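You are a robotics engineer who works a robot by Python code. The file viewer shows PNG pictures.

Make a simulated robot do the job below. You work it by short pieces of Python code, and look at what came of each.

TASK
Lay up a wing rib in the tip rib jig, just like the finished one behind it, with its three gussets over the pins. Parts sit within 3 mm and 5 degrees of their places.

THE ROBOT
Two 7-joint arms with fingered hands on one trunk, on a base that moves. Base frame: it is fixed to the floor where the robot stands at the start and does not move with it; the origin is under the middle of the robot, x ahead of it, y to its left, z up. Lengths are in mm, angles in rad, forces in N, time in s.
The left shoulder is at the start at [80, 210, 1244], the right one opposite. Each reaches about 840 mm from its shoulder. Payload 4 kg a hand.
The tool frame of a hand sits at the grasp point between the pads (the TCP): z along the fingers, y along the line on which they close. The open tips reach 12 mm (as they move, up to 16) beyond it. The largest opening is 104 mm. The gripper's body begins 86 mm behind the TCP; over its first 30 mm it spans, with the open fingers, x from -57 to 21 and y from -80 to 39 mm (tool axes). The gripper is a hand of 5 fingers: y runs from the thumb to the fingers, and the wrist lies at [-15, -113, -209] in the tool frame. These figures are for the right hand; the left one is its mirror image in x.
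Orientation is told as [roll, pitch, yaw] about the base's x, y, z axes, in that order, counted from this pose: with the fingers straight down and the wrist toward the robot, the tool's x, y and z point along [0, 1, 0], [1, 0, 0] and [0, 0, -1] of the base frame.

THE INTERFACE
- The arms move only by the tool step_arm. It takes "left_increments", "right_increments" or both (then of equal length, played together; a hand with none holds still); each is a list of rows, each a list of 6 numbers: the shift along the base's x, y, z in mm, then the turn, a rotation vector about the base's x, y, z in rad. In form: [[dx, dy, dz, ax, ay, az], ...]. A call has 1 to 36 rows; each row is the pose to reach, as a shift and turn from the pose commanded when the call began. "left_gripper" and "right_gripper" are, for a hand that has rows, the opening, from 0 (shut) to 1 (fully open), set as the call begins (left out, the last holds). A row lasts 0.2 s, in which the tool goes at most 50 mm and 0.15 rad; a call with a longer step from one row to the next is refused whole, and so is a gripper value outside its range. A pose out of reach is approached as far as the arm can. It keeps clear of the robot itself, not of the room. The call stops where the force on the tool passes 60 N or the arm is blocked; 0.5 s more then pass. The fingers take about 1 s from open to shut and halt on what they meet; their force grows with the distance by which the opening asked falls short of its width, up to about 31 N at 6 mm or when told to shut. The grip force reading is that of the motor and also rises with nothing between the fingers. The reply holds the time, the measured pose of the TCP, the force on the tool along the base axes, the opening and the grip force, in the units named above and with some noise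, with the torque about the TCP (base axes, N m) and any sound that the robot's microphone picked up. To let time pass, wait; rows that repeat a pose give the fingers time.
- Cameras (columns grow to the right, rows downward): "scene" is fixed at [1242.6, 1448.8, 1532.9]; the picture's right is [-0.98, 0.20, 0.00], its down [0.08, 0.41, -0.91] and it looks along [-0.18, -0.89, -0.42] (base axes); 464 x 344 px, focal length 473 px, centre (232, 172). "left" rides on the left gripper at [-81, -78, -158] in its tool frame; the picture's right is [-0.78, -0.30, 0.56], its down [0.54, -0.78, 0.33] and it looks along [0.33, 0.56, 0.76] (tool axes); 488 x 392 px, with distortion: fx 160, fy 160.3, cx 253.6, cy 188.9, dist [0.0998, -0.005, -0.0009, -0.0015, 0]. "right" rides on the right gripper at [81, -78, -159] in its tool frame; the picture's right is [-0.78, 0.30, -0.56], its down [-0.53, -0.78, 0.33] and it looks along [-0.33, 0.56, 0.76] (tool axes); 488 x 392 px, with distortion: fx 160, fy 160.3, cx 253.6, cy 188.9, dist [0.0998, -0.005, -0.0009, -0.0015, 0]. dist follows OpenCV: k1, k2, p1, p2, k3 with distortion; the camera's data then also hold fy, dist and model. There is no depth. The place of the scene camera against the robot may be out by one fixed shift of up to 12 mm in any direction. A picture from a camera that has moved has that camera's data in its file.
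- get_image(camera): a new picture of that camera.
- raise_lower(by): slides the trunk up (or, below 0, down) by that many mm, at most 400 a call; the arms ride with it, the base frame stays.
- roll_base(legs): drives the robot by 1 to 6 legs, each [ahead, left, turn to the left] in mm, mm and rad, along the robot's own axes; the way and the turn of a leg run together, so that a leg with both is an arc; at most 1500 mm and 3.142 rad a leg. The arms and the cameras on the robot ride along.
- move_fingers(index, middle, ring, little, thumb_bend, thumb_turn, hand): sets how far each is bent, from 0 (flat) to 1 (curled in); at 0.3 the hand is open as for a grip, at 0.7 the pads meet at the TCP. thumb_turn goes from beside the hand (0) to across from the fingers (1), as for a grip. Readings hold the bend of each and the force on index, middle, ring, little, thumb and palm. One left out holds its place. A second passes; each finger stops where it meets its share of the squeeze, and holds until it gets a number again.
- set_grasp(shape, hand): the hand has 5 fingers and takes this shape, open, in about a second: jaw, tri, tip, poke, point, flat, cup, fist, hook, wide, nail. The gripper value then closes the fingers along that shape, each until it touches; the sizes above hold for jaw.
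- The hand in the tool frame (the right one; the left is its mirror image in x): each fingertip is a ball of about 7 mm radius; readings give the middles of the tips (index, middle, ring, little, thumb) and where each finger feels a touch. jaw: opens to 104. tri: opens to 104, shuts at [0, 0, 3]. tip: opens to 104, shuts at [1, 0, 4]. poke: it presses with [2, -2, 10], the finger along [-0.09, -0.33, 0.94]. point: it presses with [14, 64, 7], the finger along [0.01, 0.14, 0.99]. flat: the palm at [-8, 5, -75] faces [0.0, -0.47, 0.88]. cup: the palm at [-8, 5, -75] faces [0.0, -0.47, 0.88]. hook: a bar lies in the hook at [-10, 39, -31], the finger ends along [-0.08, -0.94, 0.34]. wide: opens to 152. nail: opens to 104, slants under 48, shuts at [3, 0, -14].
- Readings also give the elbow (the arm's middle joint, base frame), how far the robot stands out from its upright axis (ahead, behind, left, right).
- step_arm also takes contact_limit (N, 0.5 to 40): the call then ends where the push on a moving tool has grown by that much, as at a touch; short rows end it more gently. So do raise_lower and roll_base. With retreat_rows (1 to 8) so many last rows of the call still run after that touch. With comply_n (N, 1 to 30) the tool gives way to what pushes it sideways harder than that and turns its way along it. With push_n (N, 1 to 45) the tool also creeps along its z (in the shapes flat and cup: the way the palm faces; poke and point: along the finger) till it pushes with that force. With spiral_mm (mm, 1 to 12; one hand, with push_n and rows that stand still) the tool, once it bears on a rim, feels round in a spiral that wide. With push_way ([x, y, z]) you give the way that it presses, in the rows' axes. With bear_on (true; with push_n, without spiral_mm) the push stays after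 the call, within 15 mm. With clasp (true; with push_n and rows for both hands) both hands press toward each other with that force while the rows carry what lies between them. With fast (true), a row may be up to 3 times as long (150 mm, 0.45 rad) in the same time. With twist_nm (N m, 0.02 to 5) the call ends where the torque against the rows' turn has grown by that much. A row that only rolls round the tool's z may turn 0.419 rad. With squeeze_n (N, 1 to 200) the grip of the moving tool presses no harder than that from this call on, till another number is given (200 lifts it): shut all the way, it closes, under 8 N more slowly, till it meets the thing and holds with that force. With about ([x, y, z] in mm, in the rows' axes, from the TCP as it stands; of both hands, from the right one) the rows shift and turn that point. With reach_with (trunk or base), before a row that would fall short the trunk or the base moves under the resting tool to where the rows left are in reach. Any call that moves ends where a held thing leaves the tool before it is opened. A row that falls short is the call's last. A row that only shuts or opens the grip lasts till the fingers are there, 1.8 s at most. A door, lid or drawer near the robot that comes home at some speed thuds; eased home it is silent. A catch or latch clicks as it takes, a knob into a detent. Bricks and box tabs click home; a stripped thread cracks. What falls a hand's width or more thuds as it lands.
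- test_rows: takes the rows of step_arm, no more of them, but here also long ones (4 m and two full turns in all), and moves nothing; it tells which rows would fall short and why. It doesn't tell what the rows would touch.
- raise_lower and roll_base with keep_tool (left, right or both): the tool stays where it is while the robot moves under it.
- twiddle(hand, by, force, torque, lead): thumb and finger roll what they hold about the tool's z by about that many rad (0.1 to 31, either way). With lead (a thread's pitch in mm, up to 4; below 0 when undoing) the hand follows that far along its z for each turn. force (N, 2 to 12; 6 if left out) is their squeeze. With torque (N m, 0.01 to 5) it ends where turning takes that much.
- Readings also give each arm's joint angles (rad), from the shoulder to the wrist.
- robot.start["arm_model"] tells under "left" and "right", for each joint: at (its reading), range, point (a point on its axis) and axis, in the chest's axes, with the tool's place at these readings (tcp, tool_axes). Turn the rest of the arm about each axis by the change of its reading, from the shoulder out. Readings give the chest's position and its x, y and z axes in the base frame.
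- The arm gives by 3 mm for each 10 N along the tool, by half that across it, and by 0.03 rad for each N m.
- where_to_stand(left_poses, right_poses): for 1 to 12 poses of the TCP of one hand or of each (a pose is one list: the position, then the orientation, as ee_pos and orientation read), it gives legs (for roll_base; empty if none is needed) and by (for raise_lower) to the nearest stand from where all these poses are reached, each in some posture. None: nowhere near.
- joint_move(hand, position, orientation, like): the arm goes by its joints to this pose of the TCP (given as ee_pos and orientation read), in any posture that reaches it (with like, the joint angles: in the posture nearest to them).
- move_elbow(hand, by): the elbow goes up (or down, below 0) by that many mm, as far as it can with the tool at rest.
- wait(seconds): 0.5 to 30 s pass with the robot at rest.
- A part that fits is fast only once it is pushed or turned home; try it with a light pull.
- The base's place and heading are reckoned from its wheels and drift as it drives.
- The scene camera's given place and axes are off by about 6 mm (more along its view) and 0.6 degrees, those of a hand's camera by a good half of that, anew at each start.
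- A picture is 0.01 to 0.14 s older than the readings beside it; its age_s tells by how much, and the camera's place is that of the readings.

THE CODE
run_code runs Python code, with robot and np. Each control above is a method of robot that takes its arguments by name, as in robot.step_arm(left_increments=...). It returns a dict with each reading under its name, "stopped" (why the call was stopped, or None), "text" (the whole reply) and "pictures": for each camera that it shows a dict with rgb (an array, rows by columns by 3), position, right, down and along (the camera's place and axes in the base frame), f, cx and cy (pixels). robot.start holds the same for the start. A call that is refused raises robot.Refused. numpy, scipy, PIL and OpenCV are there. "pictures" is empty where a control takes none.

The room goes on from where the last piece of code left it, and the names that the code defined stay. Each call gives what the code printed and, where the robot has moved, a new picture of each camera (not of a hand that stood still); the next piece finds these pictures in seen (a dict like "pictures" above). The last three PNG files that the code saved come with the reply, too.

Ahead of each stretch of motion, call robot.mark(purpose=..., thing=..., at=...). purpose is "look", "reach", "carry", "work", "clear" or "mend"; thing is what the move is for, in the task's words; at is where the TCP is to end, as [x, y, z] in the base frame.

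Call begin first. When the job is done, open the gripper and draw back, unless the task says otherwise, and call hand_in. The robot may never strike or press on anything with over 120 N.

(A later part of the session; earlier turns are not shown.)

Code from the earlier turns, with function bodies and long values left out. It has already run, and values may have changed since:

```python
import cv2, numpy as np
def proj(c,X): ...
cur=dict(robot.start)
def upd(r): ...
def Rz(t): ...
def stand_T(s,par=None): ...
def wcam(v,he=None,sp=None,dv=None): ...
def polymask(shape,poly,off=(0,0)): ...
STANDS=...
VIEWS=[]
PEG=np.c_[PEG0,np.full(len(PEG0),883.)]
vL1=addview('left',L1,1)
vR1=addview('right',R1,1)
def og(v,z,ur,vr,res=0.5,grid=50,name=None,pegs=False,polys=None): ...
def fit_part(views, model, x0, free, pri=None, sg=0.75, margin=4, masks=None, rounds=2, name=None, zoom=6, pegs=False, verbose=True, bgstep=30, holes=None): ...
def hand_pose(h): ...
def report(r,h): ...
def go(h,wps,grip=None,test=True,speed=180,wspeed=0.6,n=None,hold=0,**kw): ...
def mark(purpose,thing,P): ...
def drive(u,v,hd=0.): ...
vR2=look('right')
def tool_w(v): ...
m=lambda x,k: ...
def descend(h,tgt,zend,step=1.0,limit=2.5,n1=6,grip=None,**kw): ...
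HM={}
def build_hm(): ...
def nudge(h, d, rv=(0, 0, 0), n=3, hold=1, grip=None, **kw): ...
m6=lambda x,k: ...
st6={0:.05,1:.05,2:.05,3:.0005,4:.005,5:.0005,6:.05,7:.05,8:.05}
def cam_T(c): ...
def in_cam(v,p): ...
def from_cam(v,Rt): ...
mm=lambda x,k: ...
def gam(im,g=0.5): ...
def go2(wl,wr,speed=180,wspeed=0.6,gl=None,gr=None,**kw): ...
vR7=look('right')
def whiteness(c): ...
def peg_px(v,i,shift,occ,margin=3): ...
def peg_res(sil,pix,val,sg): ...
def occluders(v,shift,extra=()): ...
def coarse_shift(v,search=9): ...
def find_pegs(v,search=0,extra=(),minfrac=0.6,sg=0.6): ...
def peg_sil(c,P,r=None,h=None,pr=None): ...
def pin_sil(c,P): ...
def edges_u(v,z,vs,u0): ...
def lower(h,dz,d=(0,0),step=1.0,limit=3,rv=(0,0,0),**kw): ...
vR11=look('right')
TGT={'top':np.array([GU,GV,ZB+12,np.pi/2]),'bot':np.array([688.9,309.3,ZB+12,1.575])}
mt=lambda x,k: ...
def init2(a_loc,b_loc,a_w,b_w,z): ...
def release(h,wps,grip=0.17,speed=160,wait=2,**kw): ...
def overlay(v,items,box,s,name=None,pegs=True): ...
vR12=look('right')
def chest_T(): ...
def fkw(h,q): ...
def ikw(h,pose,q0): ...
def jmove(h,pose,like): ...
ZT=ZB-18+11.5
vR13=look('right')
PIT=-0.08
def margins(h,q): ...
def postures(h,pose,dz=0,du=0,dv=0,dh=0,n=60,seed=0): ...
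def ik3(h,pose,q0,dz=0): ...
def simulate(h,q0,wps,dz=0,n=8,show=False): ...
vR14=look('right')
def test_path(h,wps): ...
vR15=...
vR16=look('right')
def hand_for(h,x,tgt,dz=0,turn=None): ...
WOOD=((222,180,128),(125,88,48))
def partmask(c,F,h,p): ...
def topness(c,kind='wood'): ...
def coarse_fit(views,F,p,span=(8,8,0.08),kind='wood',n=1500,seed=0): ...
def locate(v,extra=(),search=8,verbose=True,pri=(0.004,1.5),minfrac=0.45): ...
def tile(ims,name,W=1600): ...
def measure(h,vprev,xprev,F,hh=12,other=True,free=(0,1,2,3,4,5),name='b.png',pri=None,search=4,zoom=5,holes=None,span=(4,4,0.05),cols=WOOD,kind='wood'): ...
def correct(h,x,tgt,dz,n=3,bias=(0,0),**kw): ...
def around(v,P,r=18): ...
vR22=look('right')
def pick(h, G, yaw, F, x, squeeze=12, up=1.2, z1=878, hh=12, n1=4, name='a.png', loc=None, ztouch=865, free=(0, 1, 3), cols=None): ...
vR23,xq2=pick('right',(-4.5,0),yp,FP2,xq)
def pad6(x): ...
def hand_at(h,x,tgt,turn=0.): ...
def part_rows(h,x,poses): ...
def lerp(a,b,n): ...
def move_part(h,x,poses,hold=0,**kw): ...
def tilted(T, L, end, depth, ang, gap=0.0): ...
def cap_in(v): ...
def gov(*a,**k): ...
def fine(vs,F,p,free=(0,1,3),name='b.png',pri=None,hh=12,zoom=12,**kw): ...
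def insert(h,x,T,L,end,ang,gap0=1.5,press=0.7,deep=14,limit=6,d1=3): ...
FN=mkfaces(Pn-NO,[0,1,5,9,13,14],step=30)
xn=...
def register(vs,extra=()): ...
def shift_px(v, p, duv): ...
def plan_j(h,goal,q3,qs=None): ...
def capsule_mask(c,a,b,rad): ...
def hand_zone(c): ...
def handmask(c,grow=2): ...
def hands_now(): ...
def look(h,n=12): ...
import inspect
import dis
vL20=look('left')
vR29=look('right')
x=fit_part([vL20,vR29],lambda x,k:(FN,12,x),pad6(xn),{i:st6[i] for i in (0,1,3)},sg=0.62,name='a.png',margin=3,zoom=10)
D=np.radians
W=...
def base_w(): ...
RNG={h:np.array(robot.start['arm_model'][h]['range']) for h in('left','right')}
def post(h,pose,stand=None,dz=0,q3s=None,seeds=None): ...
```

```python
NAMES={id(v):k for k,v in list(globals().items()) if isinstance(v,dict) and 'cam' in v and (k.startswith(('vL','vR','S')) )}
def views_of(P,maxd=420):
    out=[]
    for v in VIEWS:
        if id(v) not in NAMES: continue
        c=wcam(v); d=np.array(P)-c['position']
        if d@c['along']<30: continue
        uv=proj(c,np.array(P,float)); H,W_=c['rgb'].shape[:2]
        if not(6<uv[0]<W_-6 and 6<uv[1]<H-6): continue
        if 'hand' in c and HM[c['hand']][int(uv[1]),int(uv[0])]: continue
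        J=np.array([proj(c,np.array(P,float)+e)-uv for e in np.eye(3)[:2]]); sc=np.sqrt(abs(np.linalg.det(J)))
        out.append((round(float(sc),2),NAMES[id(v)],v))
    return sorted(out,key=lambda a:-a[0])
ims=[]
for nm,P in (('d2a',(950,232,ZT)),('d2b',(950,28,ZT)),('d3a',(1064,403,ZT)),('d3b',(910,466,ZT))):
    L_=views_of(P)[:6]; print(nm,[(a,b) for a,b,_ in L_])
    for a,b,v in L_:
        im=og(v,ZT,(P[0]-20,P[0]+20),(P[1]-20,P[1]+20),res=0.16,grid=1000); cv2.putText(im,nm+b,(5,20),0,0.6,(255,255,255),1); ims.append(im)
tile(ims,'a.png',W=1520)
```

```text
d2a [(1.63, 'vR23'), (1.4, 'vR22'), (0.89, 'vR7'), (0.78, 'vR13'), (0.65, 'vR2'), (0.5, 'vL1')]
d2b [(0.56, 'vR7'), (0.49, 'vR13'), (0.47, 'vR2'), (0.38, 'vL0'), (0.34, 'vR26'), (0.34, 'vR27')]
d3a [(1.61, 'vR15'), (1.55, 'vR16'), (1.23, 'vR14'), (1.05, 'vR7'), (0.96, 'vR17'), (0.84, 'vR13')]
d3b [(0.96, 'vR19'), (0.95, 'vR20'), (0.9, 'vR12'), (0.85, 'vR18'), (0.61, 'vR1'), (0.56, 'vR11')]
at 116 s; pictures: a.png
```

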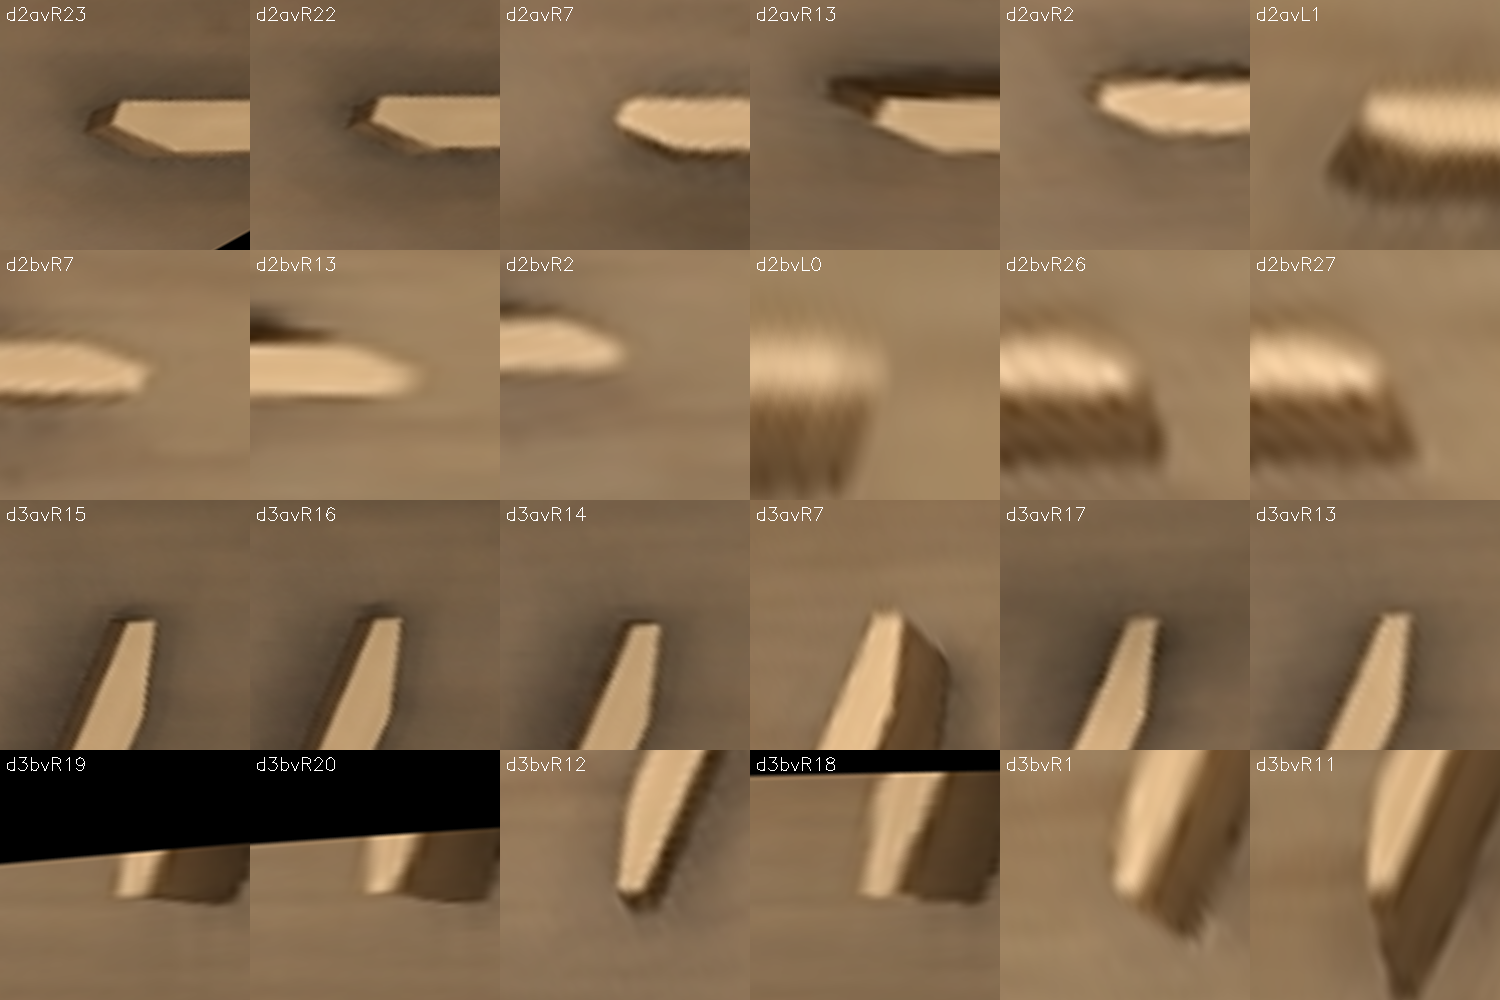

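```python
def diagF(L,a0,b0,a1,b1,t0=0,t1=0,w=8):
    # -x end: long bevel a0 on the +y side ; +x end: long bevel a1 on the -y side
    P=[(-L/2,t0),(-L/2+b0,-w/2),(L/2-a1,-w/2),(L/2,t1),(L/2-b1,w/2),(-L/2+a0,w/2)]
    P=np.array(P,float); return [np.linspace(P[i],P[(i+1)%6],(4 if i in(1,4) else 1)+1) for i in range(6)]
def endF(a,b,t,w=8,Lb=45):
    P=np.array([(-Lb,-w/2),(-a,-w/2),(0,t),(-b,w/2),(-Lb,w/2)],float); return [np.array([P[i],P[(i+1)%5]]) for i in range(5)]
from scipy.ndimage import map_coordinates
def fit_end(v,tip,ang,a=9,b=2,name=None):
    c=wcam(v); t=topness(c); m=np.ones(c['rgb'].shape[:2],np.uint8)
    m[polymask(m.shape,proj(c,np.array([[tip[0]+24*np.cos(k),tip[1]+24*np.sin(k),ZT] for k in np.linspace(0,6.28,20)])))>0]=0
    F=endF(a,b,0); q=coarse_fit([v],endF(a,b,0,Lb=25),pad6([tip[0],tip[1],ZT,ang]),(6,6,0.03),n=300)
    x=fit_part([v],lambda x,k:(endF(x[4],x[5],x[6],x[7]),12,x[:4]),np.r_[q[:4],a,b,0,8],{0:.05,1:.05,3:.002,4:.1,5:.1,6:.05,7:.05},pri={3:(ang,0.02),5:(2,0.5),7:(8,0.3)},sg=0.62,margin=3,masks=[m],name=name,zoom=12,verbose=False,rounds=3)
    print(NAMES[id(v)],np.round(x[[0,1]],1),'ang %.1f a %.1f b %.1f t %.1f w %.1f'%(np.degrees(x[3]),*x[4:]),'bevel %.1f'%np.degrees(np.arctan2(x[7]/2+x[6],x[4])),np.round(fit_part.rms,1)); return x
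a3=np.arctan2(402-467,1067-908)
print('d2a'); [fit_end(v,(950,234),np.pi/2) for v in (vR23,vR22,vR7,vR13)]
print('d2b'); [fit_end(v,(950,25),-np.pi/2) for v in (vR7,vR13,vR2)]
print('d3a'); [fit_end(v,(1065,401),a3) for v in (vR15,vR16,vR14,vR7,vR13)]
print('d3b'); [fit_end(v,(907,467),a3+np.pi) for v in (vR12,vR1,vR11)]
for v_ in (64.5,218.3,226.3,419,427,563): print(v_,np.round(cap_in(v_),2),np.degrees(np.arctan((np.array(cap_in(v_+2))-np.array(cap_in(v_-2)))/4)).round(1))
```

```text
d2a
vR23 [950.2 234.2] ang 90.9 a 1.5 b 7.4 t 0.1 w 7.2 bevel 68.3 [6.2]
vR22 [950.6 232.4] ang 90.2 a 1.1 b 7.3 t -0.6 w 8.1 bevel 72.4 [6.1]
vR7 [950.2 230. ] ang 90.2 a -2.5 b 3.7 t 0.3 w 8.1 bevel 120.0 [9.5]
vR13 [950.9 231.7] ang 87.6 a 17.5 b 3.1 t -3.0 w 8.1 bevel 3.6 [11.1]
d2b
vR7 [950.4  24.7] ang -92.2 a 9.2 b 2.4 t -2.7 w 8.0 bevel 8.0 [7.3]
vR13 [949.8  22.5] ang -92.7 a 523.3 b 2.6 t -2.7 w 8.0 bevel 0.1 [7.9]
vR2 [953.6  28.5] ang -90.5 a 38.8 b 2.4 t -2.4 w 8.0 bevel 2.4 [5.5]
d3a
vR15 [1064.7  398. ] ang -23.5 a 15.0 b 2.0 t 0.2 w 8.1 bevel 15.9 [4.7]
vR16 [1065.1  398.5] ang -23.4 a 14.6 b 1.8 t 0.3 w 8.1 bevel 16.5 [4.4]
vR14 [1064.2  397. ] ang -23.4 a 15.3 b 1.9 t 0.3 w 8.3 bevel 16.3 [4.6]
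vR7 [1065.7  398.3] ang -23.0 a 15.0 b 2.2 t 0.1 w 8.0 bevel 15.4 [5.4]
vR13 [1065.5  396.4] ang -23.9 a 15.0 b 1.6 t 1.2 w 7.6 bevel 18.5 [5.1]
d3b
vR12 [907.5 467.6] ang 156.5 a 14.5 b 2.2 t 0.3 w 8.3 bevel 17.0 [6.1]
vR1 [907.4 468.1] ang 155.4 a 17.3 b 1.5 t 0.5 w 8.3 bevel 15.2 [6.1]
vR11 [907.8 468. ] ang 156.4 a 14.7 b 2.1 t 0.6 w 8.2 bevel 17.6 [6.1]
64.5 [693.83 733.93] [-0.2 17.4]
218.3 [693.18 774.79] [-0.2 11.5]
226.3 [693.15 776.39] [-0.2 11.1]
419 [692.34 793.67] [-0.2 -2.3]
427 [692.31 793.29] [-0.2 -3.1]
563 [691.73 763.38] [ -0.2 -23.7]
at 116 s; pictures: none, as the robot has not moved
```

```python
def diagS(L,a,b,m=1,w=8,a0=None):
    a0=a if a0 is None else a0
    P=np.array([(-L/2,0),(-L/2+b,-w/2),(L/2-a,-w/2),(L/2,0),(L/2-b,w/2),(-L/2+a0,w/2)],float)
    if m<0: P=(P*[1,-1])[::-1]
    return [np.linspace(P[i],P[(i+1)%6],(4 if np.linalg.norm(P[i]-P[(i+1)%6])>30 else 1)+1) for i in range(6)]
def fit_diag(vs,p,L,a,b,m,name=None,free=(0,1,3,4,5,6)):
    return fit_part(vs,lambda x,k:(diagS(x[4],x[5],b,m,a0=x[6]),12,x[:4]),np.r_[p,L,a,a],{i:{3:.0005}.get(i,.05) for i in free},sg=0.62,margin=3,name=name,zoom=7,rounds=3,tstep=20)
for v in (vR7,vR13,vR2):
    q=coarse_fit([v],diagS(208,9,1.8,-1),pad6([950,129,ZT,np.pi/2]),(6,6,0.02),n=300); fit_diag([v],q[:4],208,9,1.8,-1,name='a.png' if v is vR7 else None)
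for v in (vR7,vR13,vR1,vL1,vR2):
    q=coarse_fit([v],diagS(172,15,2,1),pad6([986,433,ZT,-0.41]),(6,6,0.02),n=300); fit_diag([v],q[:4],172,15,2,1,name='b.png' if v is vR7 else None)
def pegline(i,j,k,l):
    a=(PEG[i,:2]+PEG[j,:2])/2; b=(PEG[k,:2]+PEG[l,:2])/2; d=(b-a)/np.linalg.norm(b-a)
    print('gaps',np.round([np.linalg.norm(PEG[i]-PEG[j]),np.linalg.norm(PEG[k]-PEG[l])],2),'ang',np.degrees(np.arctan2(d[1],d[0])).round(2)); return a,d
for nm,ids,v0,v1 in (('d3',(34,35,28,29),64.5,218.3),('d2',(16,17,22,23),419,226.3),('d1',(10,11,4,5),427,563.3)):
    a,d=pegline(*ids); A=a+d*(v0-a[1])/d[1]; B=a+d*(v1-a[1])/d[1]; print(nm,np.round(A,1),np.round(B,1),np.round((A+B)/2,2),np.linalg.norm(B-A).round(1),'pegs at',np.round([(PEG[i,:2]-(A+B)/2)@d for i in ids],1))
```

```text
fit [950.6725, 128.9225, 877.2398, 1.5761, 209.6202, 10.4393, 12.0746] sd [0.0152, 0.1355, 0.0002, 0.2711, 0.2398, 0.7835] rms [7.22]
fit [950.595, 126.9999, 877.2398, 1.5763, 210.4416, 10.6989, 11.3377] sd [0.0114, 0.1683, 0.0002, 0.3369, 0.3663, 0.6075] rms [7.4]
fit [953.9931, 132.1981, 877.2398, 1.5823, 208.9682, 9.7168, 10.8982] sd [0.0267, 0.178, 0.0003, 0.358, 0.4434, 0.8259] rms [7.78]
fit [981.9831, 432.558, 877.2398, -0.3863, 181.3619, 11.2371, -15.8004] sd [0.0235, 0.0005, 0.0002, 0.1243, 0.1958, 0.2852] rms [26.89]
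fit [999.1823, 425.1133, 877.2398, -0.4116, 148.9581, 15.6448, 1.1895] sd [0.7683, 0.338, 0.0002, 1.7279, 0.4715, 17.6122] rms [11.79]
fit [986.1833, 433.5931, 877.2398, -0.4091, 172.2884, 15.8152, 17.3354] sd [0.158, 0.0695, 0.0005, 0.3411, 0.8759, 0.8591] rms [6.42]
fit [987.2509, 433.1856, 877.2398, -0.4091, 173.0935, 14.9907, 17.1842] sd [0.2489, 0.116, 0.0007, 0.5377, 1.2297, 1.3863] rms [5.25]
fit [1014.9881, 424.26, 877.2398, -0.4041, 113.2606, 14.7552, -247.6707] sd [1.8178, 0.7799, 0.0005, 4.006, 0.3938, 58.0787] rms [6.51]
gaps [16.81 17.  ] ang 62.18
d3 [693.8  64.5] [775.  218.3] [734.42 141.4 ] 173.9 pegs at [-60.1 -60.1  38.   38. ]
gaps [17.07 16.93] ang -66.26
d2 [691.9 419. ] [776.7 226.3] [734.3  322.65] 210.5 pegs at [-74.  -74.1  74.2  74.3]
gaps [16.89 16.99] ang 62.33
d1 [692.2 427. ] [763.7 563.3] [727.94 495.15] 153.9 pegs at [-50.5 -50.5  62.3  62.2]
at 116 s; pictures: a.png, b.png
```

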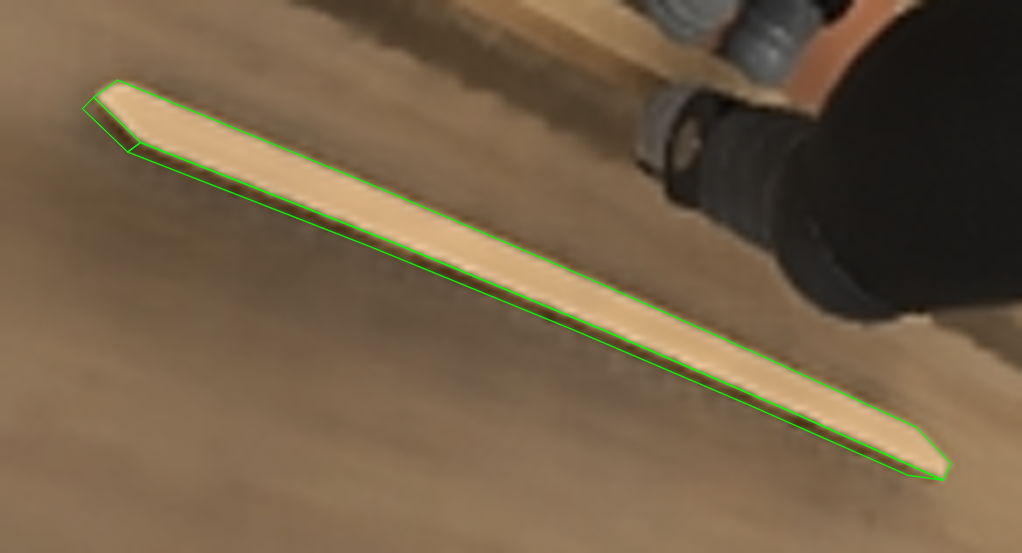

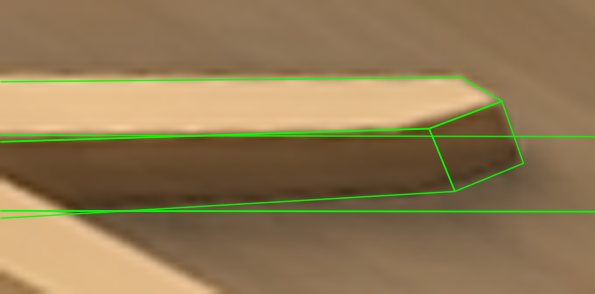

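```python
FD2=diagS(209.0,10,1.8,-1); FD3=diagS(172.3,15,2,1)
xd2=pad6([950.6,128.5,ZT,1.5762]); xd3=pad6([986.3,433.0,ZT,-0.4091])
TGT['d2']=np.array([734.3,322.65,TGT['p2'][2],D(113.74)]); TGT['d3']=np.array([734.42,141.4,TGT['p2'][2],D(62.18)])
def along(p,s,n=0): return np.array(p[:2])+Rz(p[3])[:2,:2]@np.array([s,n])
G3=along(xd3,-20); P3=along(TGT['d3'],-20)
WL=[hand_pose('left'),[*G3,905,0,PIT,xd3[3]-np.pi/2],[*G3,875,0,PIT,xd3[3]-np.pi/2],[860,300,950,0,PIT,D(-70)],[*P3,915,0,PIT,D(-27.8)],[*P3,892,0,PIT,D(-27.8)]]
print(simulate('left',cur['left_joint angles'],WL,show=True)); print(test_path('left',WL[1:]))
WR=[hand_pose('right'),[*xd2[:2],905,0,PIT,0.005],[*xd2[:2],875,0,PIT,0.005],[*TGT['d2'][:2],915,0,PIT,D(23.7)],[*TGT['d2'][:2],892,0,PIT,D(23.7)]]
print(simulate('right',cur['right_joint angles'],WR,show=True))
for w in (WR[2],WR[4]):
    print([(round(float(q[2]),1),round(float(m),2)) for m,q in post('right',w,q3s=np.arange(-2,1.5,0.3))])
print(RNG['right'].T, cur['right_elbow'], cur['left_elbow'])
print(cur['text'])
```

```text
[968. 441. 905.] [ 0.66  1.22 -1.39  0.7   1.88 -1.7  -1.95] [ 737.  584. 1142.]
[968. 441. 875.] [ 0.63  1.18 -1.39  0.63  1.85 -1.67 -2.01] [ 738.  574. 1130.]
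[860. 300. 950.] [ 1.09  0.8  -1.39  1.88  1.26 -1.32 -0.61] [ 607.  594. 1035.]
None
every row is in reach
[951. 128. 905.] [ 0.43  1.43 -1.99  1.74  0.55 -1.16  1.7 ] [ 787. -166. 1213.]
[951. 128. 875.] [ 0.45  1.31 -1.99  1.69  0.45 -1.15  1.67] [ 779. -167. 1177.]
[734. 323. 915.] [-0.31  1.43 -1.99  1.87  0.6  -1.48  2.  ] [ 815.   49. 1213.]
[734. 323. 892.] [-0.29  1.32 -1.99  1.83  0.5  -1.48  1.97] [ 811.   41. 1181.]
(array([0.27, 0.45, 0.57, 0.4 , 1.32, 0.52, 1.  ]), array([-0.29,  1.32, -1.99,  1.83,  0.5 , -1.48,  1.97]), 1173)
[(-2.0, 0.57), (-1.7, 0.72), (-1.4, 0.68), (-1.1, 0.68), (-0.8, 0.7), (-0.5, 0.72), (-0.2, 0.73), (0.1, 0.75), (0.4, 0.77), (0.7, 0.8), (1.0, 0.64), (1.3, 0.48)]
[(-2.0, 0.53), (-1.7, 0.38), (-1.4, 0.38), (-1.1, 0.43), (-0.8, 0.47), (-0.5, 0.49), (-0.2, 0.52), (0.1, 0.54), (0.4, 0.27), (0.7, 0.01), (1.0, -0.23), (1.3, -0.41)]
[[-1.8675 -1.1519 -2.5656  0.0349 -2.8623 -2.0071 -3.002 ]
 [ 1.8675  2.1642  2.5656  2.5656  2.8623  2.0071  3.002 ]] [401.7, -389.1, 1321.5] [846.6, 317.7, 1079.2]
time_s: 115.8
left_ee_pos: [786.5, -72.6, 962.1]
left_orientation: [-0.003, 0.008, -1.758]
left_wrist_force: [0.8, -0.9, -0.3]
left_ft_torque: [0.02, 0.03, -0.03]
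left_opening: 13.6
left_grasp_force: 0.1
left_shape: tri
left_bend: [0.64, 0.64, 0.95, 0.96, 0.65, 1.0]
left_finger forces: [0.0, 0.0, 0.0, 0.0, 0.0, 0.1]
left_fingertips: [[-9.0, 14.0, 4.2], [8.2, 13.9, 3.4], [23.9, -7.4, -56.1], [36.8, -7.6, -62.0], [0.2, -14.4, 3.1]]
left_joint angles: [0.264, 0.997, -1.386, 1.801, 1.131, -1.216, -0.157]
left_elbow: [846.6, 317.7, 1079.2]
right_ee_pos: [755.4, -266.3, 974.9]
right_orientation: [-0.004, -0.002, 0.502]
right_wrist_force: [0.3, -0.5, 0.5]
right_ft_torque: [-0.01, 0.03, -0.01]
right_opening: 16.0
right_grasp_force: 0.0
right_shape: tri
right_bend: [0.63, 0.63, 0.95, 0.96, 0.63, 1.0]
right_finger forces: [0.0, 0.0, 0.0, 0.1, 0.1, 0.1]
right_fingertips: [[8.6, 14.0, 4.0], [-9.3, 16.5, 4.5], [-24.9, -6.8, -55.0], [-35.5, -8.1, -62.1], [0.5, -15.8, 2.8]]
right_joint angles: [1.717, 1.803, -1.993, 2.119, 1.986, -0.511, -0.663]
right_elbow: [401.7, -389.1, 1321.5]
left joints allow a turn about the tool's z of: [2.967, -1.571]
trunk travel left (down, up): [-622.0, 218.0]
robot x, y, heading: [478.0, 95.4, -0.201]
stands out: [400.0, 270.0, 358.0, 559.0]
chest position: [479.9, 93.0, 1246.8]
chest axes: [[0.9804, -0.1971, -0.002], [0.1971, 0.9804, 0.0011], [0.0018, -0.0015, 1.0]]
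at 116 s; pictures: scene
```

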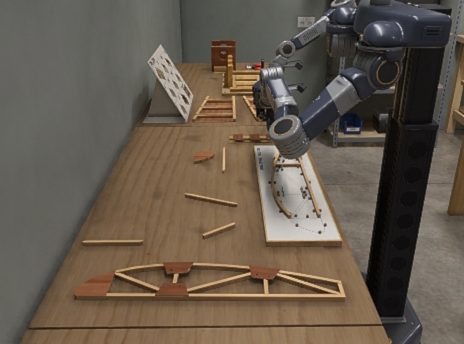

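```python
def showpost(h,w,stand=None,dz=0,q3s=np.arange(-2.2,1.5,0.3)):
    for m,q in post(h,w,stand,dz,q3s=q3s):
        print('  ',np.round(q,2),round(float(m),2),np.round(ik3(h,np.array(w,float)-np.r_[(np.array(stand)-base_w()) if stand is not None else [0,0],0,0,0,0],q,dz)[2]))
print('left place d3'); showpost('left',WL[-1]); showpost('left',WL[-2],q3s=[-1.4,-1.1,-0.8])
print('right pick d3'); showpost('right',[*G3,875,0,PIT,D(66.6)],q3s=[-2,-1.4,-.8,0,.8,1.4])
print('right place d3'); showpost('right',WL[-1],q3s=[-2,-1.4,-.8,0,.8,1.4])
```

```text
left place d3
   [-0.11  1.42 -2.2   2.08  0.4  -1.42  2.09] 0.37 [ 824.  379. 1213.]
   [ 0.43  0.5  -1.9   2.08 -0.17 -1.55  1.09] 0.46 [654. 477. 987.]
   [-0.04 -0.17 -1.    2.08 -0.48 -1.33  0.46] 0.48 [464. 417. 953.]
   [-0.39 -0.12 -0.7   2.08 -0.46 -1.36  0.53] 0.48 [485. 428. 951.]
   [-0.71 -0.09 -0.4   2.08 -0.44 -1.38  0.56] 0.48 [496. 434. 950.]
   [-1.03 -0.09 -0.1   2.08 -0.43 -1.39  0.59] 0.48 [504. 438. 950.]
   [-1.35 -0.09  0.2   2.08 -0.41 -1.41  0.62] 0.48 [512. 441. 950.]
   [-1.67 -0.1   0.5   2.08 -0.4  -1.42  0.65] 0.2 [521. 445. 950.]
   [-2.   -0.13  0.8   2.08 -0.38 -1.44  0.69] -0.13 [535. 450. 951.]
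   [-2.37 -0.22  1.1   2.08 -0.33 -1.47  0.79] -0.5 [567. 461. 956.]
   [ 0.01 -0.08 -1.1   2.13 -0.45 -1.45  0.49] 0.44 [492. 415. 949.]
   [-0.32 -0.05 -0.8   2.13 -0.44 -1.47  0.52] 0.44 [502. 420. 948.]
right pick d3
   [-0.39  1.38 -2.    0.65  2.01 -0.45 -0.29] 0.57 [ 806.   72. 1198.]
   [-0.36  1.18 -1.4   0.65  1.36 -0.65 -0.24] 0.62 [ 790.   55. 1130.]
   [-0.45  1.01 -0.8   0.65  0.89 -0.82 -0.36] 0.62 [ 754.   72. 1077.]
   [-0.7   0.93  0.    0.65  0.38 -0.95 -0.59] 0.62 [ 700.  124. 1051.]
   [-0.94  1.02  0.8   0.65 -0.13 -0.97 -0.85] 0.62 [ 659.  185. 1077.]
   [-1.04  1.18  1.4   0.65 -0.56 -0.91 -1.07] 0.62 [ 649.  224. 1130.]
right place d3
   [ 0.55  0.41 -2.    2.11 -0.36 -2.17  1.75] -0.17 [ 625. -106.  976.]
   [-0.3  -0.19 -0.8   2.11 -0.9  -1.84  1.25] 0.17 [463. -57. 955.]
   [-1.19 -0.12  0.    2.11 -0.79 -1.94  1.35] 0.06 [504. -76. 952.]
   [-2.08 -0.19  0.8   2.11 -0.66 -2.04  1.47] -0.21 [546. -91. 955.]
at 116 s; pictures: none, as the robot has not moved
```

```python
goal=np.array([*G3,905,0,PIT,xd3[3]-np.pi/2])
qg=plan_j('left',goal,-2.0); print(qg)
W2=[goal]+WL[2:]
print(simulate('left',qg,W2,show=True))
```

```text
q [ 0.63  1.44 -2.    0.7   2.5  -1.52 -2.08] True elbow [ 757.  587. 1218.] margin 0.36
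[[778.0, 84.0, 963.0], [803.0, 138.0, 917.0], [829.0, 197.0, 888.0], [856.0, 257.0, 873.0], [887.0, 315.0, 871.0], [924.0, 375.0, 881.0], [968.0, 441.0, 905.0]]
[ 0.6311  1.4441 -2.      0.6986  2.4974 -1.5181 -2.0784]
[968. 441. 875.] [ 0.6   1.38 -2.    0.63  2.47 -1.51 -2.12] [ 760.  579. 1197.]
[860. 300. 950.] [ 0.98  1.62 -2.    1.88  1.94 -0.49 -0.64] [ 677.  656. 1271.]
[725. 124. 915.] [ 0.05  1.19 -2.    2.13  0.3  -1.56  1.77] [ 807.  429. 1144.]
[725. 124. 892.] [ 0.15  0.99 -2.    2.08  0.14 -1.56  1.61] [ 775.  453. 1089.]
(array([0.88, 0.54, 0.57, 0.34, 0.37, 0.44, 0.88]), array([ 0.15,  0.99, -2.  ,  2.08,  0.14, -1.56,  1.61]), 1089)
at 116 s; pictures: none, as the robot has not moved
```

```python
for z in (960,990,1010):
    g=goal.copy(); g[2]=z; g[:2]+=[-8,-12]; plan_j('left',g,-2.0)
```

```text
q [ 0.68  1.58 -2.    0.87  2.56 -1.51 -1.98] True elbow [ 747.  600. 1258.] margin 0.3
[[778.0, 84.0, 963.0], [802.0, 139.0, 926.0], [827.0, 198.0, 906.0], [853.0, 256.0, 901.0], [883.0, 312.0, 908.0], [919.0, 369.0, 927.0], [960.0, 429.0, 960.0]]
q [ 0.69  1.65 -2.    0.9   2.6  -1.53 -1.95] True elbow [ 744.  601. 1279.] margin 0.26
[[778.0, 84.0, 963.0], [802.0, 141.0, 929.0], [828.0, 201.0, 913.0], [854.0, 260.0, 912.0], [884.0, 316.0, 925.0], [920.0, 371.0, 950.0], [960.0, 429.0, 990.0]]
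q [ 0.7   1.69 -2.    0.91  2.63 -1.55 -1.94] True elbow [ 742.  601. 1292.] margin 0.23
[[778.0, 84.0, 963.0], [803.0, 142.0, 931.0], [828.0, 203.0, 917.0], [855.0, 263.0, 920.0], [885.0, 319.0, 936.0], [920.0, 373.0, 966.0], [960.0, 429.0, 1010.0]]
at 116 s; pictures: none, as the robot has not moved
```

```python
def jpath(h,q0,q1,n=7):
    return np.array([fkw(h,np.array(q0)+(np.array(q1)-np.array(q0))*k)[0] for k in np.linspace(0,1,n)]).round()
mid=np.array([945,395,950,0,PIT,D(-109)])
qm=simulate('left',cur['left_joint angles'],[hand_pose('left'),mid])[1]
goal[2]=908
qg=ik3('left',goal,qg)[0]; print(qm,qg); print(jpath('left',qm,qg))
```

```text
[ 0.77  1.24 -1.39  1.05  1.92 -1.61 -1.64] [ 0.6335  1.4509 -2.      0.705   2.5003 -1.5195 -2.0743]
[[945. 396. 950.]
 [943. 395. 939.]
 [942. 399. 929.]
 [944. 405. 920.]
 [949. 414. 914.]
 [957. 426. 910.]
 [968. 441. 908.]]
at 116 s; pictures: none, as the robot has not moved
```

```python
mark('reach','rear diagonal',[*G3,875])
r=go('left',[mid],grip=0.2,speed=220)
qg=ik3('left',goal,qg)[0]; print(jpath('left',cur['left_joint angles'],qg)[:,2])
jmove('left',goal,qg.tolist())
vL21=look('left'); locate(vL21,search=6)
q=coarse_fit([vL21],FD3,xd3,(6,6,0.03),n=400)
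xd3b=fine([vL21],FD3,q,name='a.png',zoom=7); print(xd3,xd3b)
```

```text
left t 118.3 stop None pose [942.1 396.3 949.8] [   0.17   -4.87 -108.8 ] F [0.2, -0.8, 0.2] open 18.4 grip 0.0 ff [0.0, 0.0, 0.1, 0.1, 0.0, 0.1] elbow [ 712.  594. 1113.] chest z 1247.8
   tips [[-9.4, 17.1, 4.4], [7.9, 16.4, 3.8], [23.9, -7.4, -56.1], [36.8, -7.6, -62.0], [-0.2, -18.2, 3.4]] q [0.763, 1.127, -1.201, 1.089, 1.74, -1.709, -1.595]
   >> left joints allow a turn about the tool's z of: [1.571, -4.189]
[952. 940. 929. 920. 913. 909. 908.]
left t 120.4 stop None pose [968.1 440.7 907.4] [  -0.17   -4.47 -113.56] F [-0.3, 0.1, -0.1] open 18.4 grip 0.1 ff [0.1, 0.0, 0.1, 0.1, 0.0, 0.0] elbow [ 757.  596. 1208.] chest z 1242.0
   tips [[-9.4, 17.1, 4.4], [7.9, 16.4, 3.8], [23.9, -7.4, -56.1], [36.8, -7.6, -62.0], [-0.2, -18.2, 3.4]] q [0.663, 1.435, -1.915, 0.745, 2.412, -1.531, -2.035]
locate left [11, 13, 15, 16, 18, 23, 28] rms 0.07 [ 0.8  0.2 -2.5] [-0.1  0.7 -0.3]
fit [987.1665, 433.5002, 877.2398, -0.4075, 0.0, 0.0] sd [0.0998, 0.0709, 0.0008] rms [4.63]
[986.3    433.     877.2398  -0.4091   0.       0.    ] [987.1665 433.5002 877.2398  -0.4075   0.       0.    ]
at 120 s; pictures: scene, left, a.png
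```

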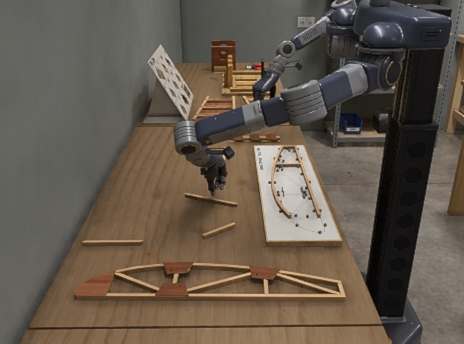

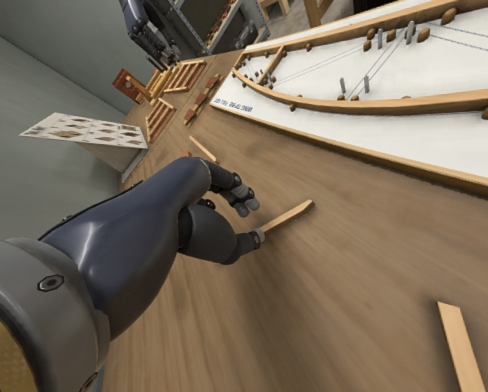

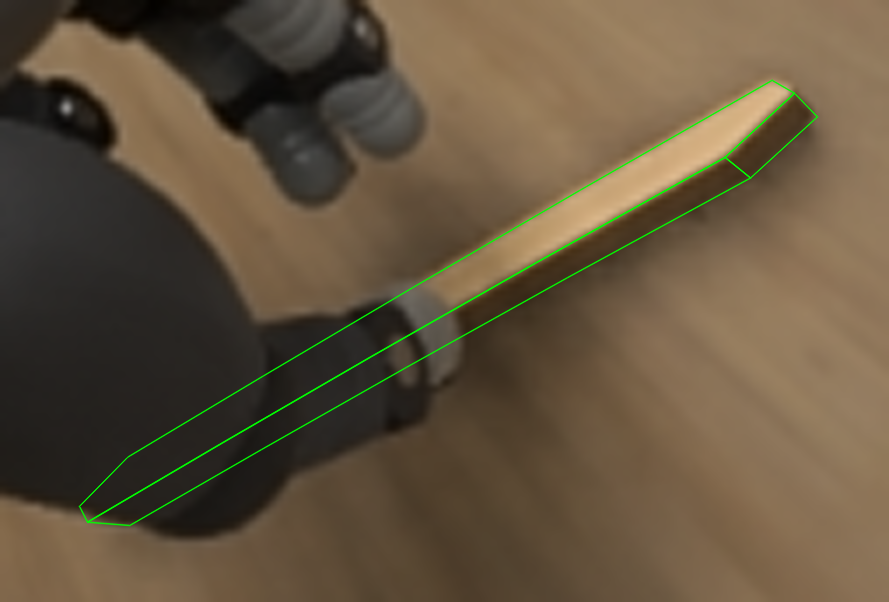

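```python
import io
def brief(f):
    out=[]
    for i in dis.get_instructions(f):
        if i.opname in('RESUME','PUSH_NULL','PRECALL','CACHE','COPY_FREE_VARS','MAKE_CELL'): continue
        out.append(i.argrepr if i.opname.startswith('LOAD') and i.argrepr else i.opname.replace('BINARY_','').replace('BUILD_','').lower()+(':'+i.argrepr if i.argrepr else ''))
    return ' '.join(o.replace('NULL + ','').replace('NULL|self + ','.') for o in out)
print(brief(pick)); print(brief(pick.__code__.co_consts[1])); print(); print(brief(insert)); print(); print(brief(release)); print(); print(brief(lower)); print(); print(brief(descend))
```

```text
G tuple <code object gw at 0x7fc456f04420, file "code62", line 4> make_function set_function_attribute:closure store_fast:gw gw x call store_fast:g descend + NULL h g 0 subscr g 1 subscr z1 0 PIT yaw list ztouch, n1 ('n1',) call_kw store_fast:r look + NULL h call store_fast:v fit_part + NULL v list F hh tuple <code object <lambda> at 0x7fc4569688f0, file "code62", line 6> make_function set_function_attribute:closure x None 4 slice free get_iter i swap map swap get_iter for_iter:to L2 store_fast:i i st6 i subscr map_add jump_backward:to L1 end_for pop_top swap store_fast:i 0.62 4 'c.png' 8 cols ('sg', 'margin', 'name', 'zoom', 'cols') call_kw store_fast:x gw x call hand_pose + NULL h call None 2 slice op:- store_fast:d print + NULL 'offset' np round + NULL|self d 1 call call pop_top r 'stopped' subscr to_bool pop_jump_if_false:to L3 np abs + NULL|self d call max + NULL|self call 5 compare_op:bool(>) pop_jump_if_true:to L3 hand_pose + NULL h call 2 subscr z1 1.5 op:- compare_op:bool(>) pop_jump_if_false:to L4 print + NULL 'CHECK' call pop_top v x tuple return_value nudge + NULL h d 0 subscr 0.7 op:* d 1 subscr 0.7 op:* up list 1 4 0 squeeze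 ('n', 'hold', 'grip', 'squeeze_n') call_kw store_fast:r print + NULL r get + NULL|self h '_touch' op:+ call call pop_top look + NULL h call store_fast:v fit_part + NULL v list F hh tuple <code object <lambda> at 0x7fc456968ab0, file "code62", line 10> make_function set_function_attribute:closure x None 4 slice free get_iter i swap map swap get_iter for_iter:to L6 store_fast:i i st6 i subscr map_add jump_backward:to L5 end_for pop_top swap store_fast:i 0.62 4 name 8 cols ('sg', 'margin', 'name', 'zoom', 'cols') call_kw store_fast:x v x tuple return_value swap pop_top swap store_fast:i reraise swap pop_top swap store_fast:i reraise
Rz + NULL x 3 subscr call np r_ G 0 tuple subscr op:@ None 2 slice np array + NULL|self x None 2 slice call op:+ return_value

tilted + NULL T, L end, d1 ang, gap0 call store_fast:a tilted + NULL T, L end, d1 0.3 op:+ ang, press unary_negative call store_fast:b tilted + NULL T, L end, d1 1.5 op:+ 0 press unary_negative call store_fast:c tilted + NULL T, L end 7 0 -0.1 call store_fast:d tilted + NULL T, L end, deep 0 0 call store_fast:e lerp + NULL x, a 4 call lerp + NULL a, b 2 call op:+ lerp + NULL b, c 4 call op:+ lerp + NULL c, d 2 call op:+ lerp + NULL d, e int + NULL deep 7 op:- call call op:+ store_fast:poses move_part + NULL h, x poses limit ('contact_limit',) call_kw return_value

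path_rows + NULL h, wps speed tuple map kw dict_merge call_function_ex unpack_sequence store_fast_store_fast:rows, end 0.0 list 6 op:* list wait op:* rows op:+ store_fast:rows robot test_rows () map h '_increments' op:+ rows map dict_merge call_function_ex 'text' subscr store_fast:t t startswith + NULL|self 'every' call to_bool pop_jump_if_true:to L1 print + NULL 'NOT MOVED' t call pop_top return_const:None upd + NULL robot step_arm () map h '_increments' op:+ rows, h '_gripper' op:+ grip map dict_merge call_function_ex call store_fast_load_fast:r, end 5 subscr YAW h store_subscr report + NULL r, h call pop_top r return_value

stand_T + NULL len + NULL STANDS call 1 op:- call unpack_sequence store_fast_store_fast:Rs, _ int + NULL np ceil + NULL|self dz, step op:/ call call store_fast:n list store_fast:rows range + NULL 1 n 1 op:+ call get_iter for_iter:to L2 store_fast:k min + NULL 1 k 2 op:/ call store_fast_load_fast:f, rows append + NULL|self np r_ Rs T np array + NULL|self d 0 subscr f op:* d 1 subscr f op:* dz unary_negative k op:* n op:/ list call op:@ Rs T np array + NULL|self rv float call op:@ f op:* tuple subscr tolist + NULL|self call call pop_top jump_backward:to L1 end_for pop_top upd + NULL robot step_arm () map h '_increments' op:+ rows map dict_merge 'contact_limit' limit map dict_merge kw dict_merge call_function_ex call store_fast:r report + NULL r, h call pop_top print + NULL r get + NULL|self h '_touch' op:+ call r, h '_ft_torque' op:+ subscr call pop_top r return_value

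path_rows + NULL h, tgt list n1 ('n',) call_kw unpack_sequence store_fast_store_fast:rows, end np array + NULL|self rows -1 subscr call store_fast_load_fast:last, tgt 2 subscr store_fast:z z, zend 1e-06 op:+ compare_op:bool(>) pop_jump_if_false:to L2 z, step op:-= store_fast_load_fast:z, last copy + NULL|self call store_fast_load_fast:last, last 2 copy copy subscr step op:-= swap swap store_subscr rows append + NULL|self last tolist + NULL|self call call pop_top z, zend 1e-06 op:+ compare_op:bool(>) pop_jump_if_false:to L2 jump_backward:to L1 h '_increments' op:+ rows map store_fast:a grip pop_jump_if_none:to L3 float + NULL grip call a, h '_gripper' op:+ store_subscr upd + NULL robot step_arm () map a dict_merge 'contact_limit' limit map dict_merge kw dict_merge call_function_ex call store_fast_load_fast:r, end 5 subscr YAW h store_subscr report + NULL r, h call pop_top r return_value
at 120 s; pictures: none, as the robot has not moved
```

```python
vL22,xd3c=pick('left',(-20,0),xd3b[3]-np.pi/2,FD3,xd3b,squeeze=12,cols=WOOD)
```

```text
left t 123.5 stop stopped in row 11 (left hand): the force on the tool changed by as much as was asked; the commanded pose now lies on the row's line, as far along as the tool got pose [969.3 440.8 874.8] [   0.23   -4.41 -113.22] F [0.5, -0.5, 0.9] open 18.5 grip 0.0 ff [0.0, 0.1, 0.0, 0.1, 0.0, 0.0] elbow [ 759.  586. 1190.] chest z 1242.2
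   tips [[-9.4, 17.1, 4.4], [7.9, 16.4, 3.8], [23.9, -7.4, -56.1], [36.8, -7.6, -62.0], [-0.2, -18.2, 3.4]] q [0.639, 1.368, -1.929, 0.681, 2.395, -1.499, -2.084]
   >> left joints allow a turn about the tool's z of: [1.047, -1.571]
   >> stopped in row 11 (left hand): the force on the tool changed by as much as was asked; the commanded pose now lies on the row's line, as far along as the tool got
fit [987.5161, 433.5912, 877.2398, -0.4075] sd [0.063, 0.0421, 0.0005] rms [21.86]
offset [-0.1  0.7]
left t 125.0 stop None pose [968.3 442.3 875.8] [   0.23   -4.41 -113.22] F [-0.7, 0.4, -0.2] open 3.0 grip 11.7 ff [5.8, 5.0, 0.0, 0.0, 10.9, 0.0] elbow [ 757.  587. 1194.] chest z 1242.2
   tips [[-7.8, 8.6, 4.2], [8.7, 8.7, 4.4], [24.5, -6.9, -60.2], [35.8, -7.5, -65.8], [0.3, -9.5, 2.9]] q [0.644, 1.372, -1.927, 0.686, 2.393, -1.501, -2.082]
   >> left joints allow a turn about the tool's z of: [1.047, -1.396]
[[-7.7, 4.3, 4.1], [9.5, 4.2, 3.1], None, None, [-0.1, -3.1, 3.2]]
fit [987.4935, 435.6094, 877.2398, -0.4025] sd [0.068, 0.0342, 0.0003] rms [17.9]
at 125 s; pictures: scene, left, c.png, a.png
```

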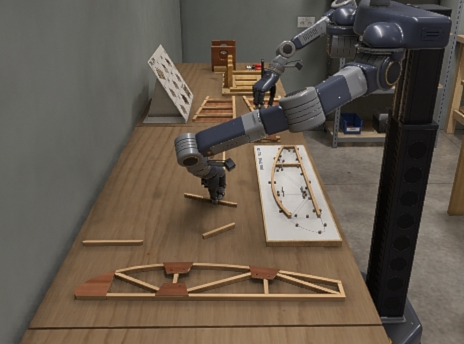

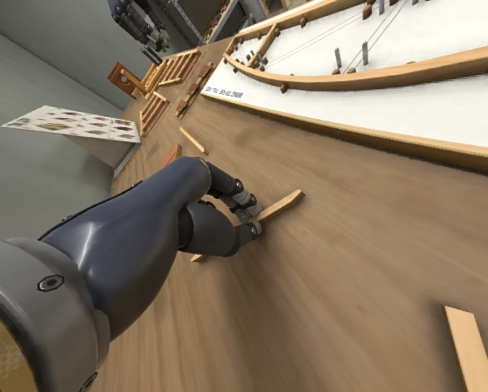

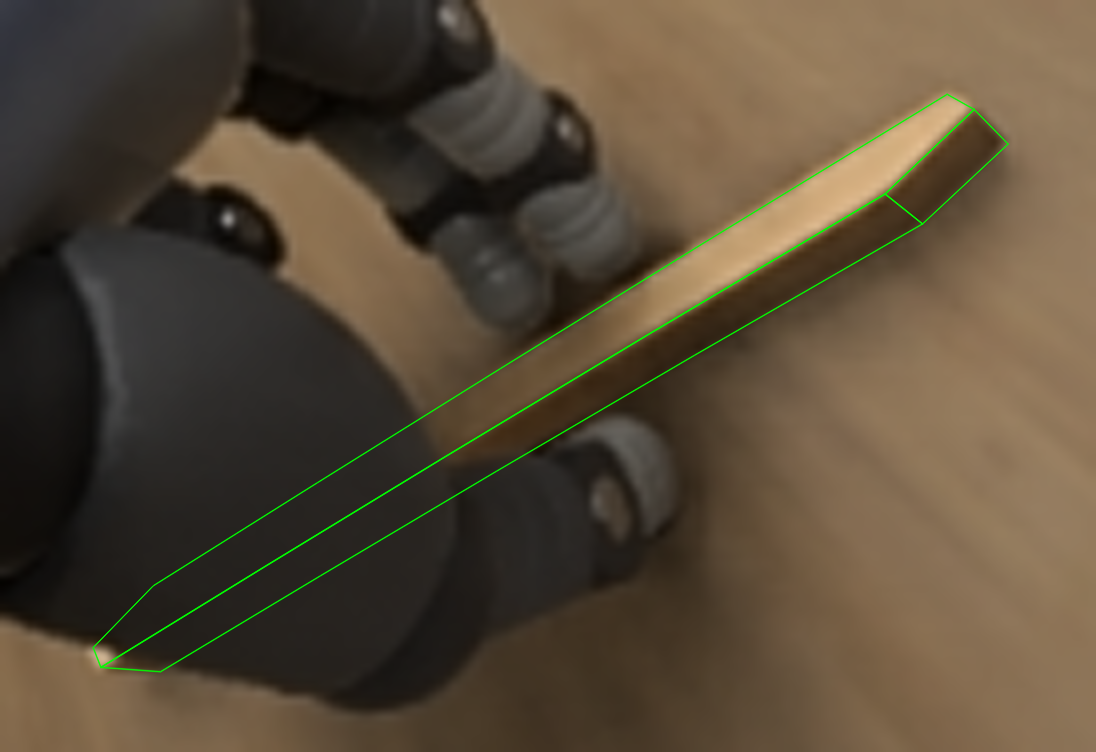

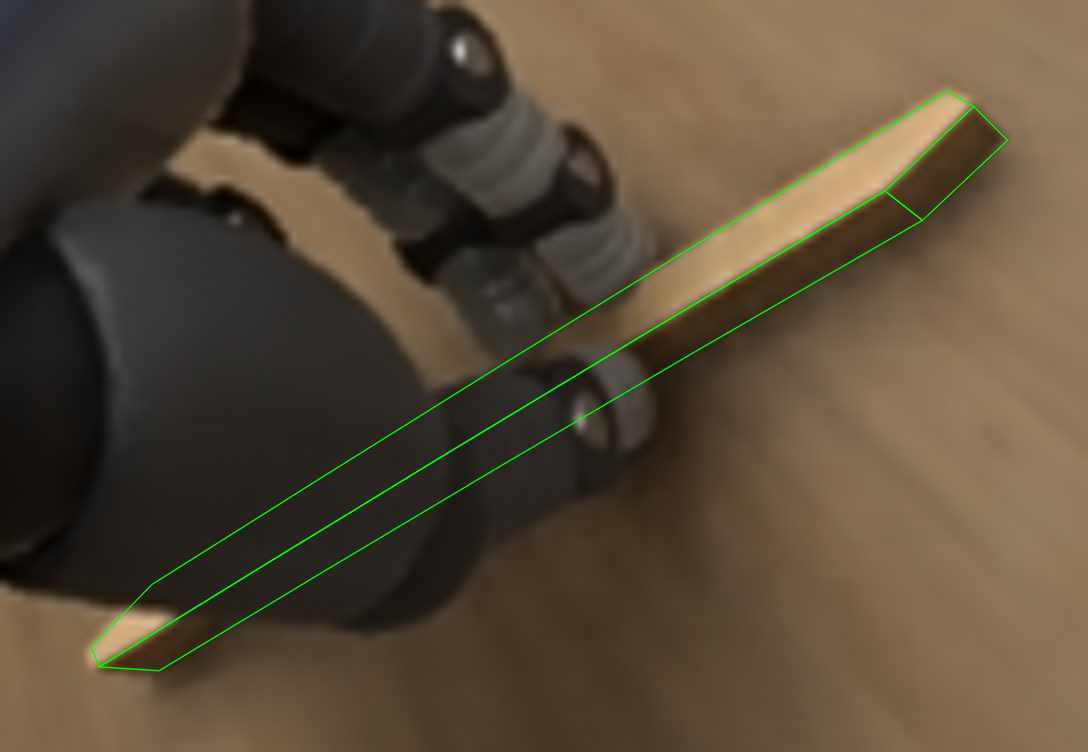

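```python
T=pad6(TGT['d3']); Th=T.copy(); Th[2]+=19
hov=hand_at('left',xd3c,Th,turn=D(85)); p0=hand_pose('left'); print(hov)
wps=[[p0[0]-8,p0[1]-10,915,p0[3],p0[4],p0[5]+0.03],[850,290,950,0,PIT,D(-70)],[hov[0]+6,hov[1]+8,hov[2]+22,*hov[3:5],hov[5]-0.03],hov]
print(simulate('left',cur['left_joint angles'],[p0]+wps,show=True))
mark('carry','rear diagonal',hand_at('left',xd3c,T,turn=D(85)))
r=go('left',wps[:3],speed=200,wspeed=0.65)
```

```text
[726.1418 122.7881 913.3      0.004   -0.077   -0.4883]
[960. 432. 915.] [ 0.7   1.46 -1.93  0.84  2.43 -1.47 -1.97] [ 744.  605. 1217.]
[850. 290. 950.] [ 1.01  1.54 -1.93  1.93  1.74 -0.57 -0.48] [ 671.  662. 1241.]
[732. 131. 935.] [ 0.11  1.23 -1.93  2.19  0.37 -1.57  1.67] [ 809.  446. 1149.]
[726. 123. 913.] [ 0.1   1.06 -1.93  2.13  0.24 -1.61  1.61] [ 789.  443. 1102.]
(array([0.85, 0.62, 0.64, 0.31, 0.43, 0.39, 0.93]), array([ 0.1 ,  1.06, -1.93,  2.13,  0.24, -1.61,  1.61]), 1102)
left t 130.8 stop None pose [732.8 132.2 935.6] [  0.17  -4.58 -29.91] F [-0.5, 0.0, 0.1] open 2.9 grip 12.0 ff [6.3, 5.2, 0.0, 0.0, 11.5, 0.0] elbow [607. 451. 957.] chest z 1242.7
   tips [[-7.3, 7.6, 3.9], [10.4, 8.6, 4.3], [25.4, -3.8, -65.6], [37.0, -5.9, -70.1], [0.2, -8.4, 2.9]] q [0.408, 0.304, -1.653, 2.194, -0.204, -1.635, 0.744]
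   >> left joints allow a turn about the tool's z of: [4.538, -0.524]
at 131 s; pictures: scene, left
```

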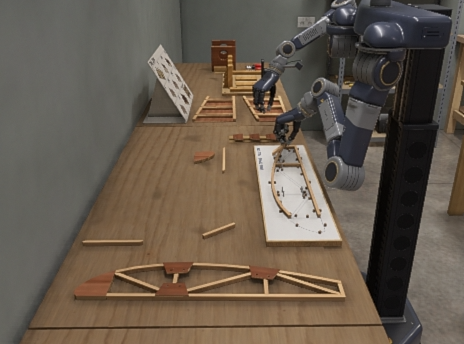

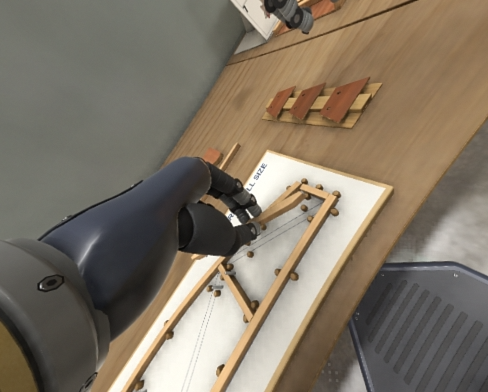

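```python
for q3 in (-2.0,-2.15):
    q1=ik3('left',hov,np.array([-0.1,1.4,q3,2.1,0.4,-1.45,2.0]))
    print(q1); print(jpath('left',cur['left_joint angles'],q1[0]).tolist())
```

```text
(array([ 0.0312,  1.2298, -2.    ,  2.1257,  0.34  , -1.5562,  1.7892]), True, array([ 811.1516,  423.8013, 1150.9369]))
[[730.0, 132.0, 935.0], [721.0, 119.0, 933.0], [713.0, 111.0, 928.0], [708.0, 109.0, 922.0], [708.0, 111.0, 917.0], [714.0, 116.0, 913.0], [726.0, 123.0, 913.0]]
(array([-0.1273,  1.5133, -2.15  ,  2.1256,  0.4971, -1.4232,  2.085 ]), True, array([ 825.9175,  375.1413, 1237.1204]))
[[730.0, 132.0, 935.0], [714.0, 110.0, 933.0], [698.0, 100.0, 926.0], [688.0, 99.0, 917.0], [689.0, 106.0, 909.0], [702.0, 115.0, 906.0], [726.0, 123.0, 913.0]]
at 131 s; pictures: none, as the robot has not moved
```

```python
r=upd(robot.move_elbow(hand='left',by=220)); report(r,'left')
r=go('left',[hov],speed=100)
vL23,xd3d=measure('left',vL22,xd3c,FD3,name='a.png',zoom=7)
print('target',T)
```

```text
left t 133.0 stop None pose [732.6 132.4 935.5] [  0.06  -4.64 -29.85] F [-0.4, -0.3, -0.3] open 2.3 grip 12.0 ff [6.1, 5.2, 0.1, 0.1, 11.4, 0.1] elbow [ 823.  436. 1174.] chest z 1242.9
   tips [[-7.3, 7.6, 3.9], [8.1, 10.4, 3.9], [25.4, -3.8, -65.6], [37.0, -5.9, -70.1], [0.9, -9.3, 3.5]] q [0.077, 1.307, -1.974, 2.196, 0.394, -1.536, 1.761]
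left t 133.7 stop None pose [726.5 119.8 910.4] [  0.23  -4.41 -27.96] F [0.2, 0.6, 1.1] open 2.3 grip 12.4 ff [6.1, 5.2, 0.1, 0.0, 11.3, 0.0] elbow [ 821.  416. 1156.] chest z 1243.0
   tips [[-7.3, 7.6, 3.9], [8.1, 10.4, 3.9], [25.4, -3.8, -65.6], [37.0, -5.9, -70.1], [0.9, -9.3, 3.5]] q [0.01, 1.244, -2.019, 2.126, 0.34, -1.555, 1.824]
   >> left joints allow a turn about the tool's z of: [3.316, -1.222]
locate left [23, 33, 38, 39, 40, 41] rms 0.10 [-2.8  2.  -2.3] [ 0.3 -1.2 -0.5]
locate right [33, 35, 37, 38, 39, 40, 41] rms 0.09 [ 3.  -0.7 -1. ] [-1.  -0.2 -0.8]
pred [736.5034 140.1034 912.2064   1.0818  -0.0005   0.0013] coarse [733.8155 135.481    1.0428]
fit [736.8366, 139.2676, 911.3774, 1.0234, 0.0091, 0.0209] sd [0.0609, 0.0715, 0.079, 0.0006, 0.0058, 0.0012] rms [14.22 22.31]
target [734.42   141.4    895.7398   1.0852   0.       0.    ]
at 134 s; pictures: scene, left, a.png
```

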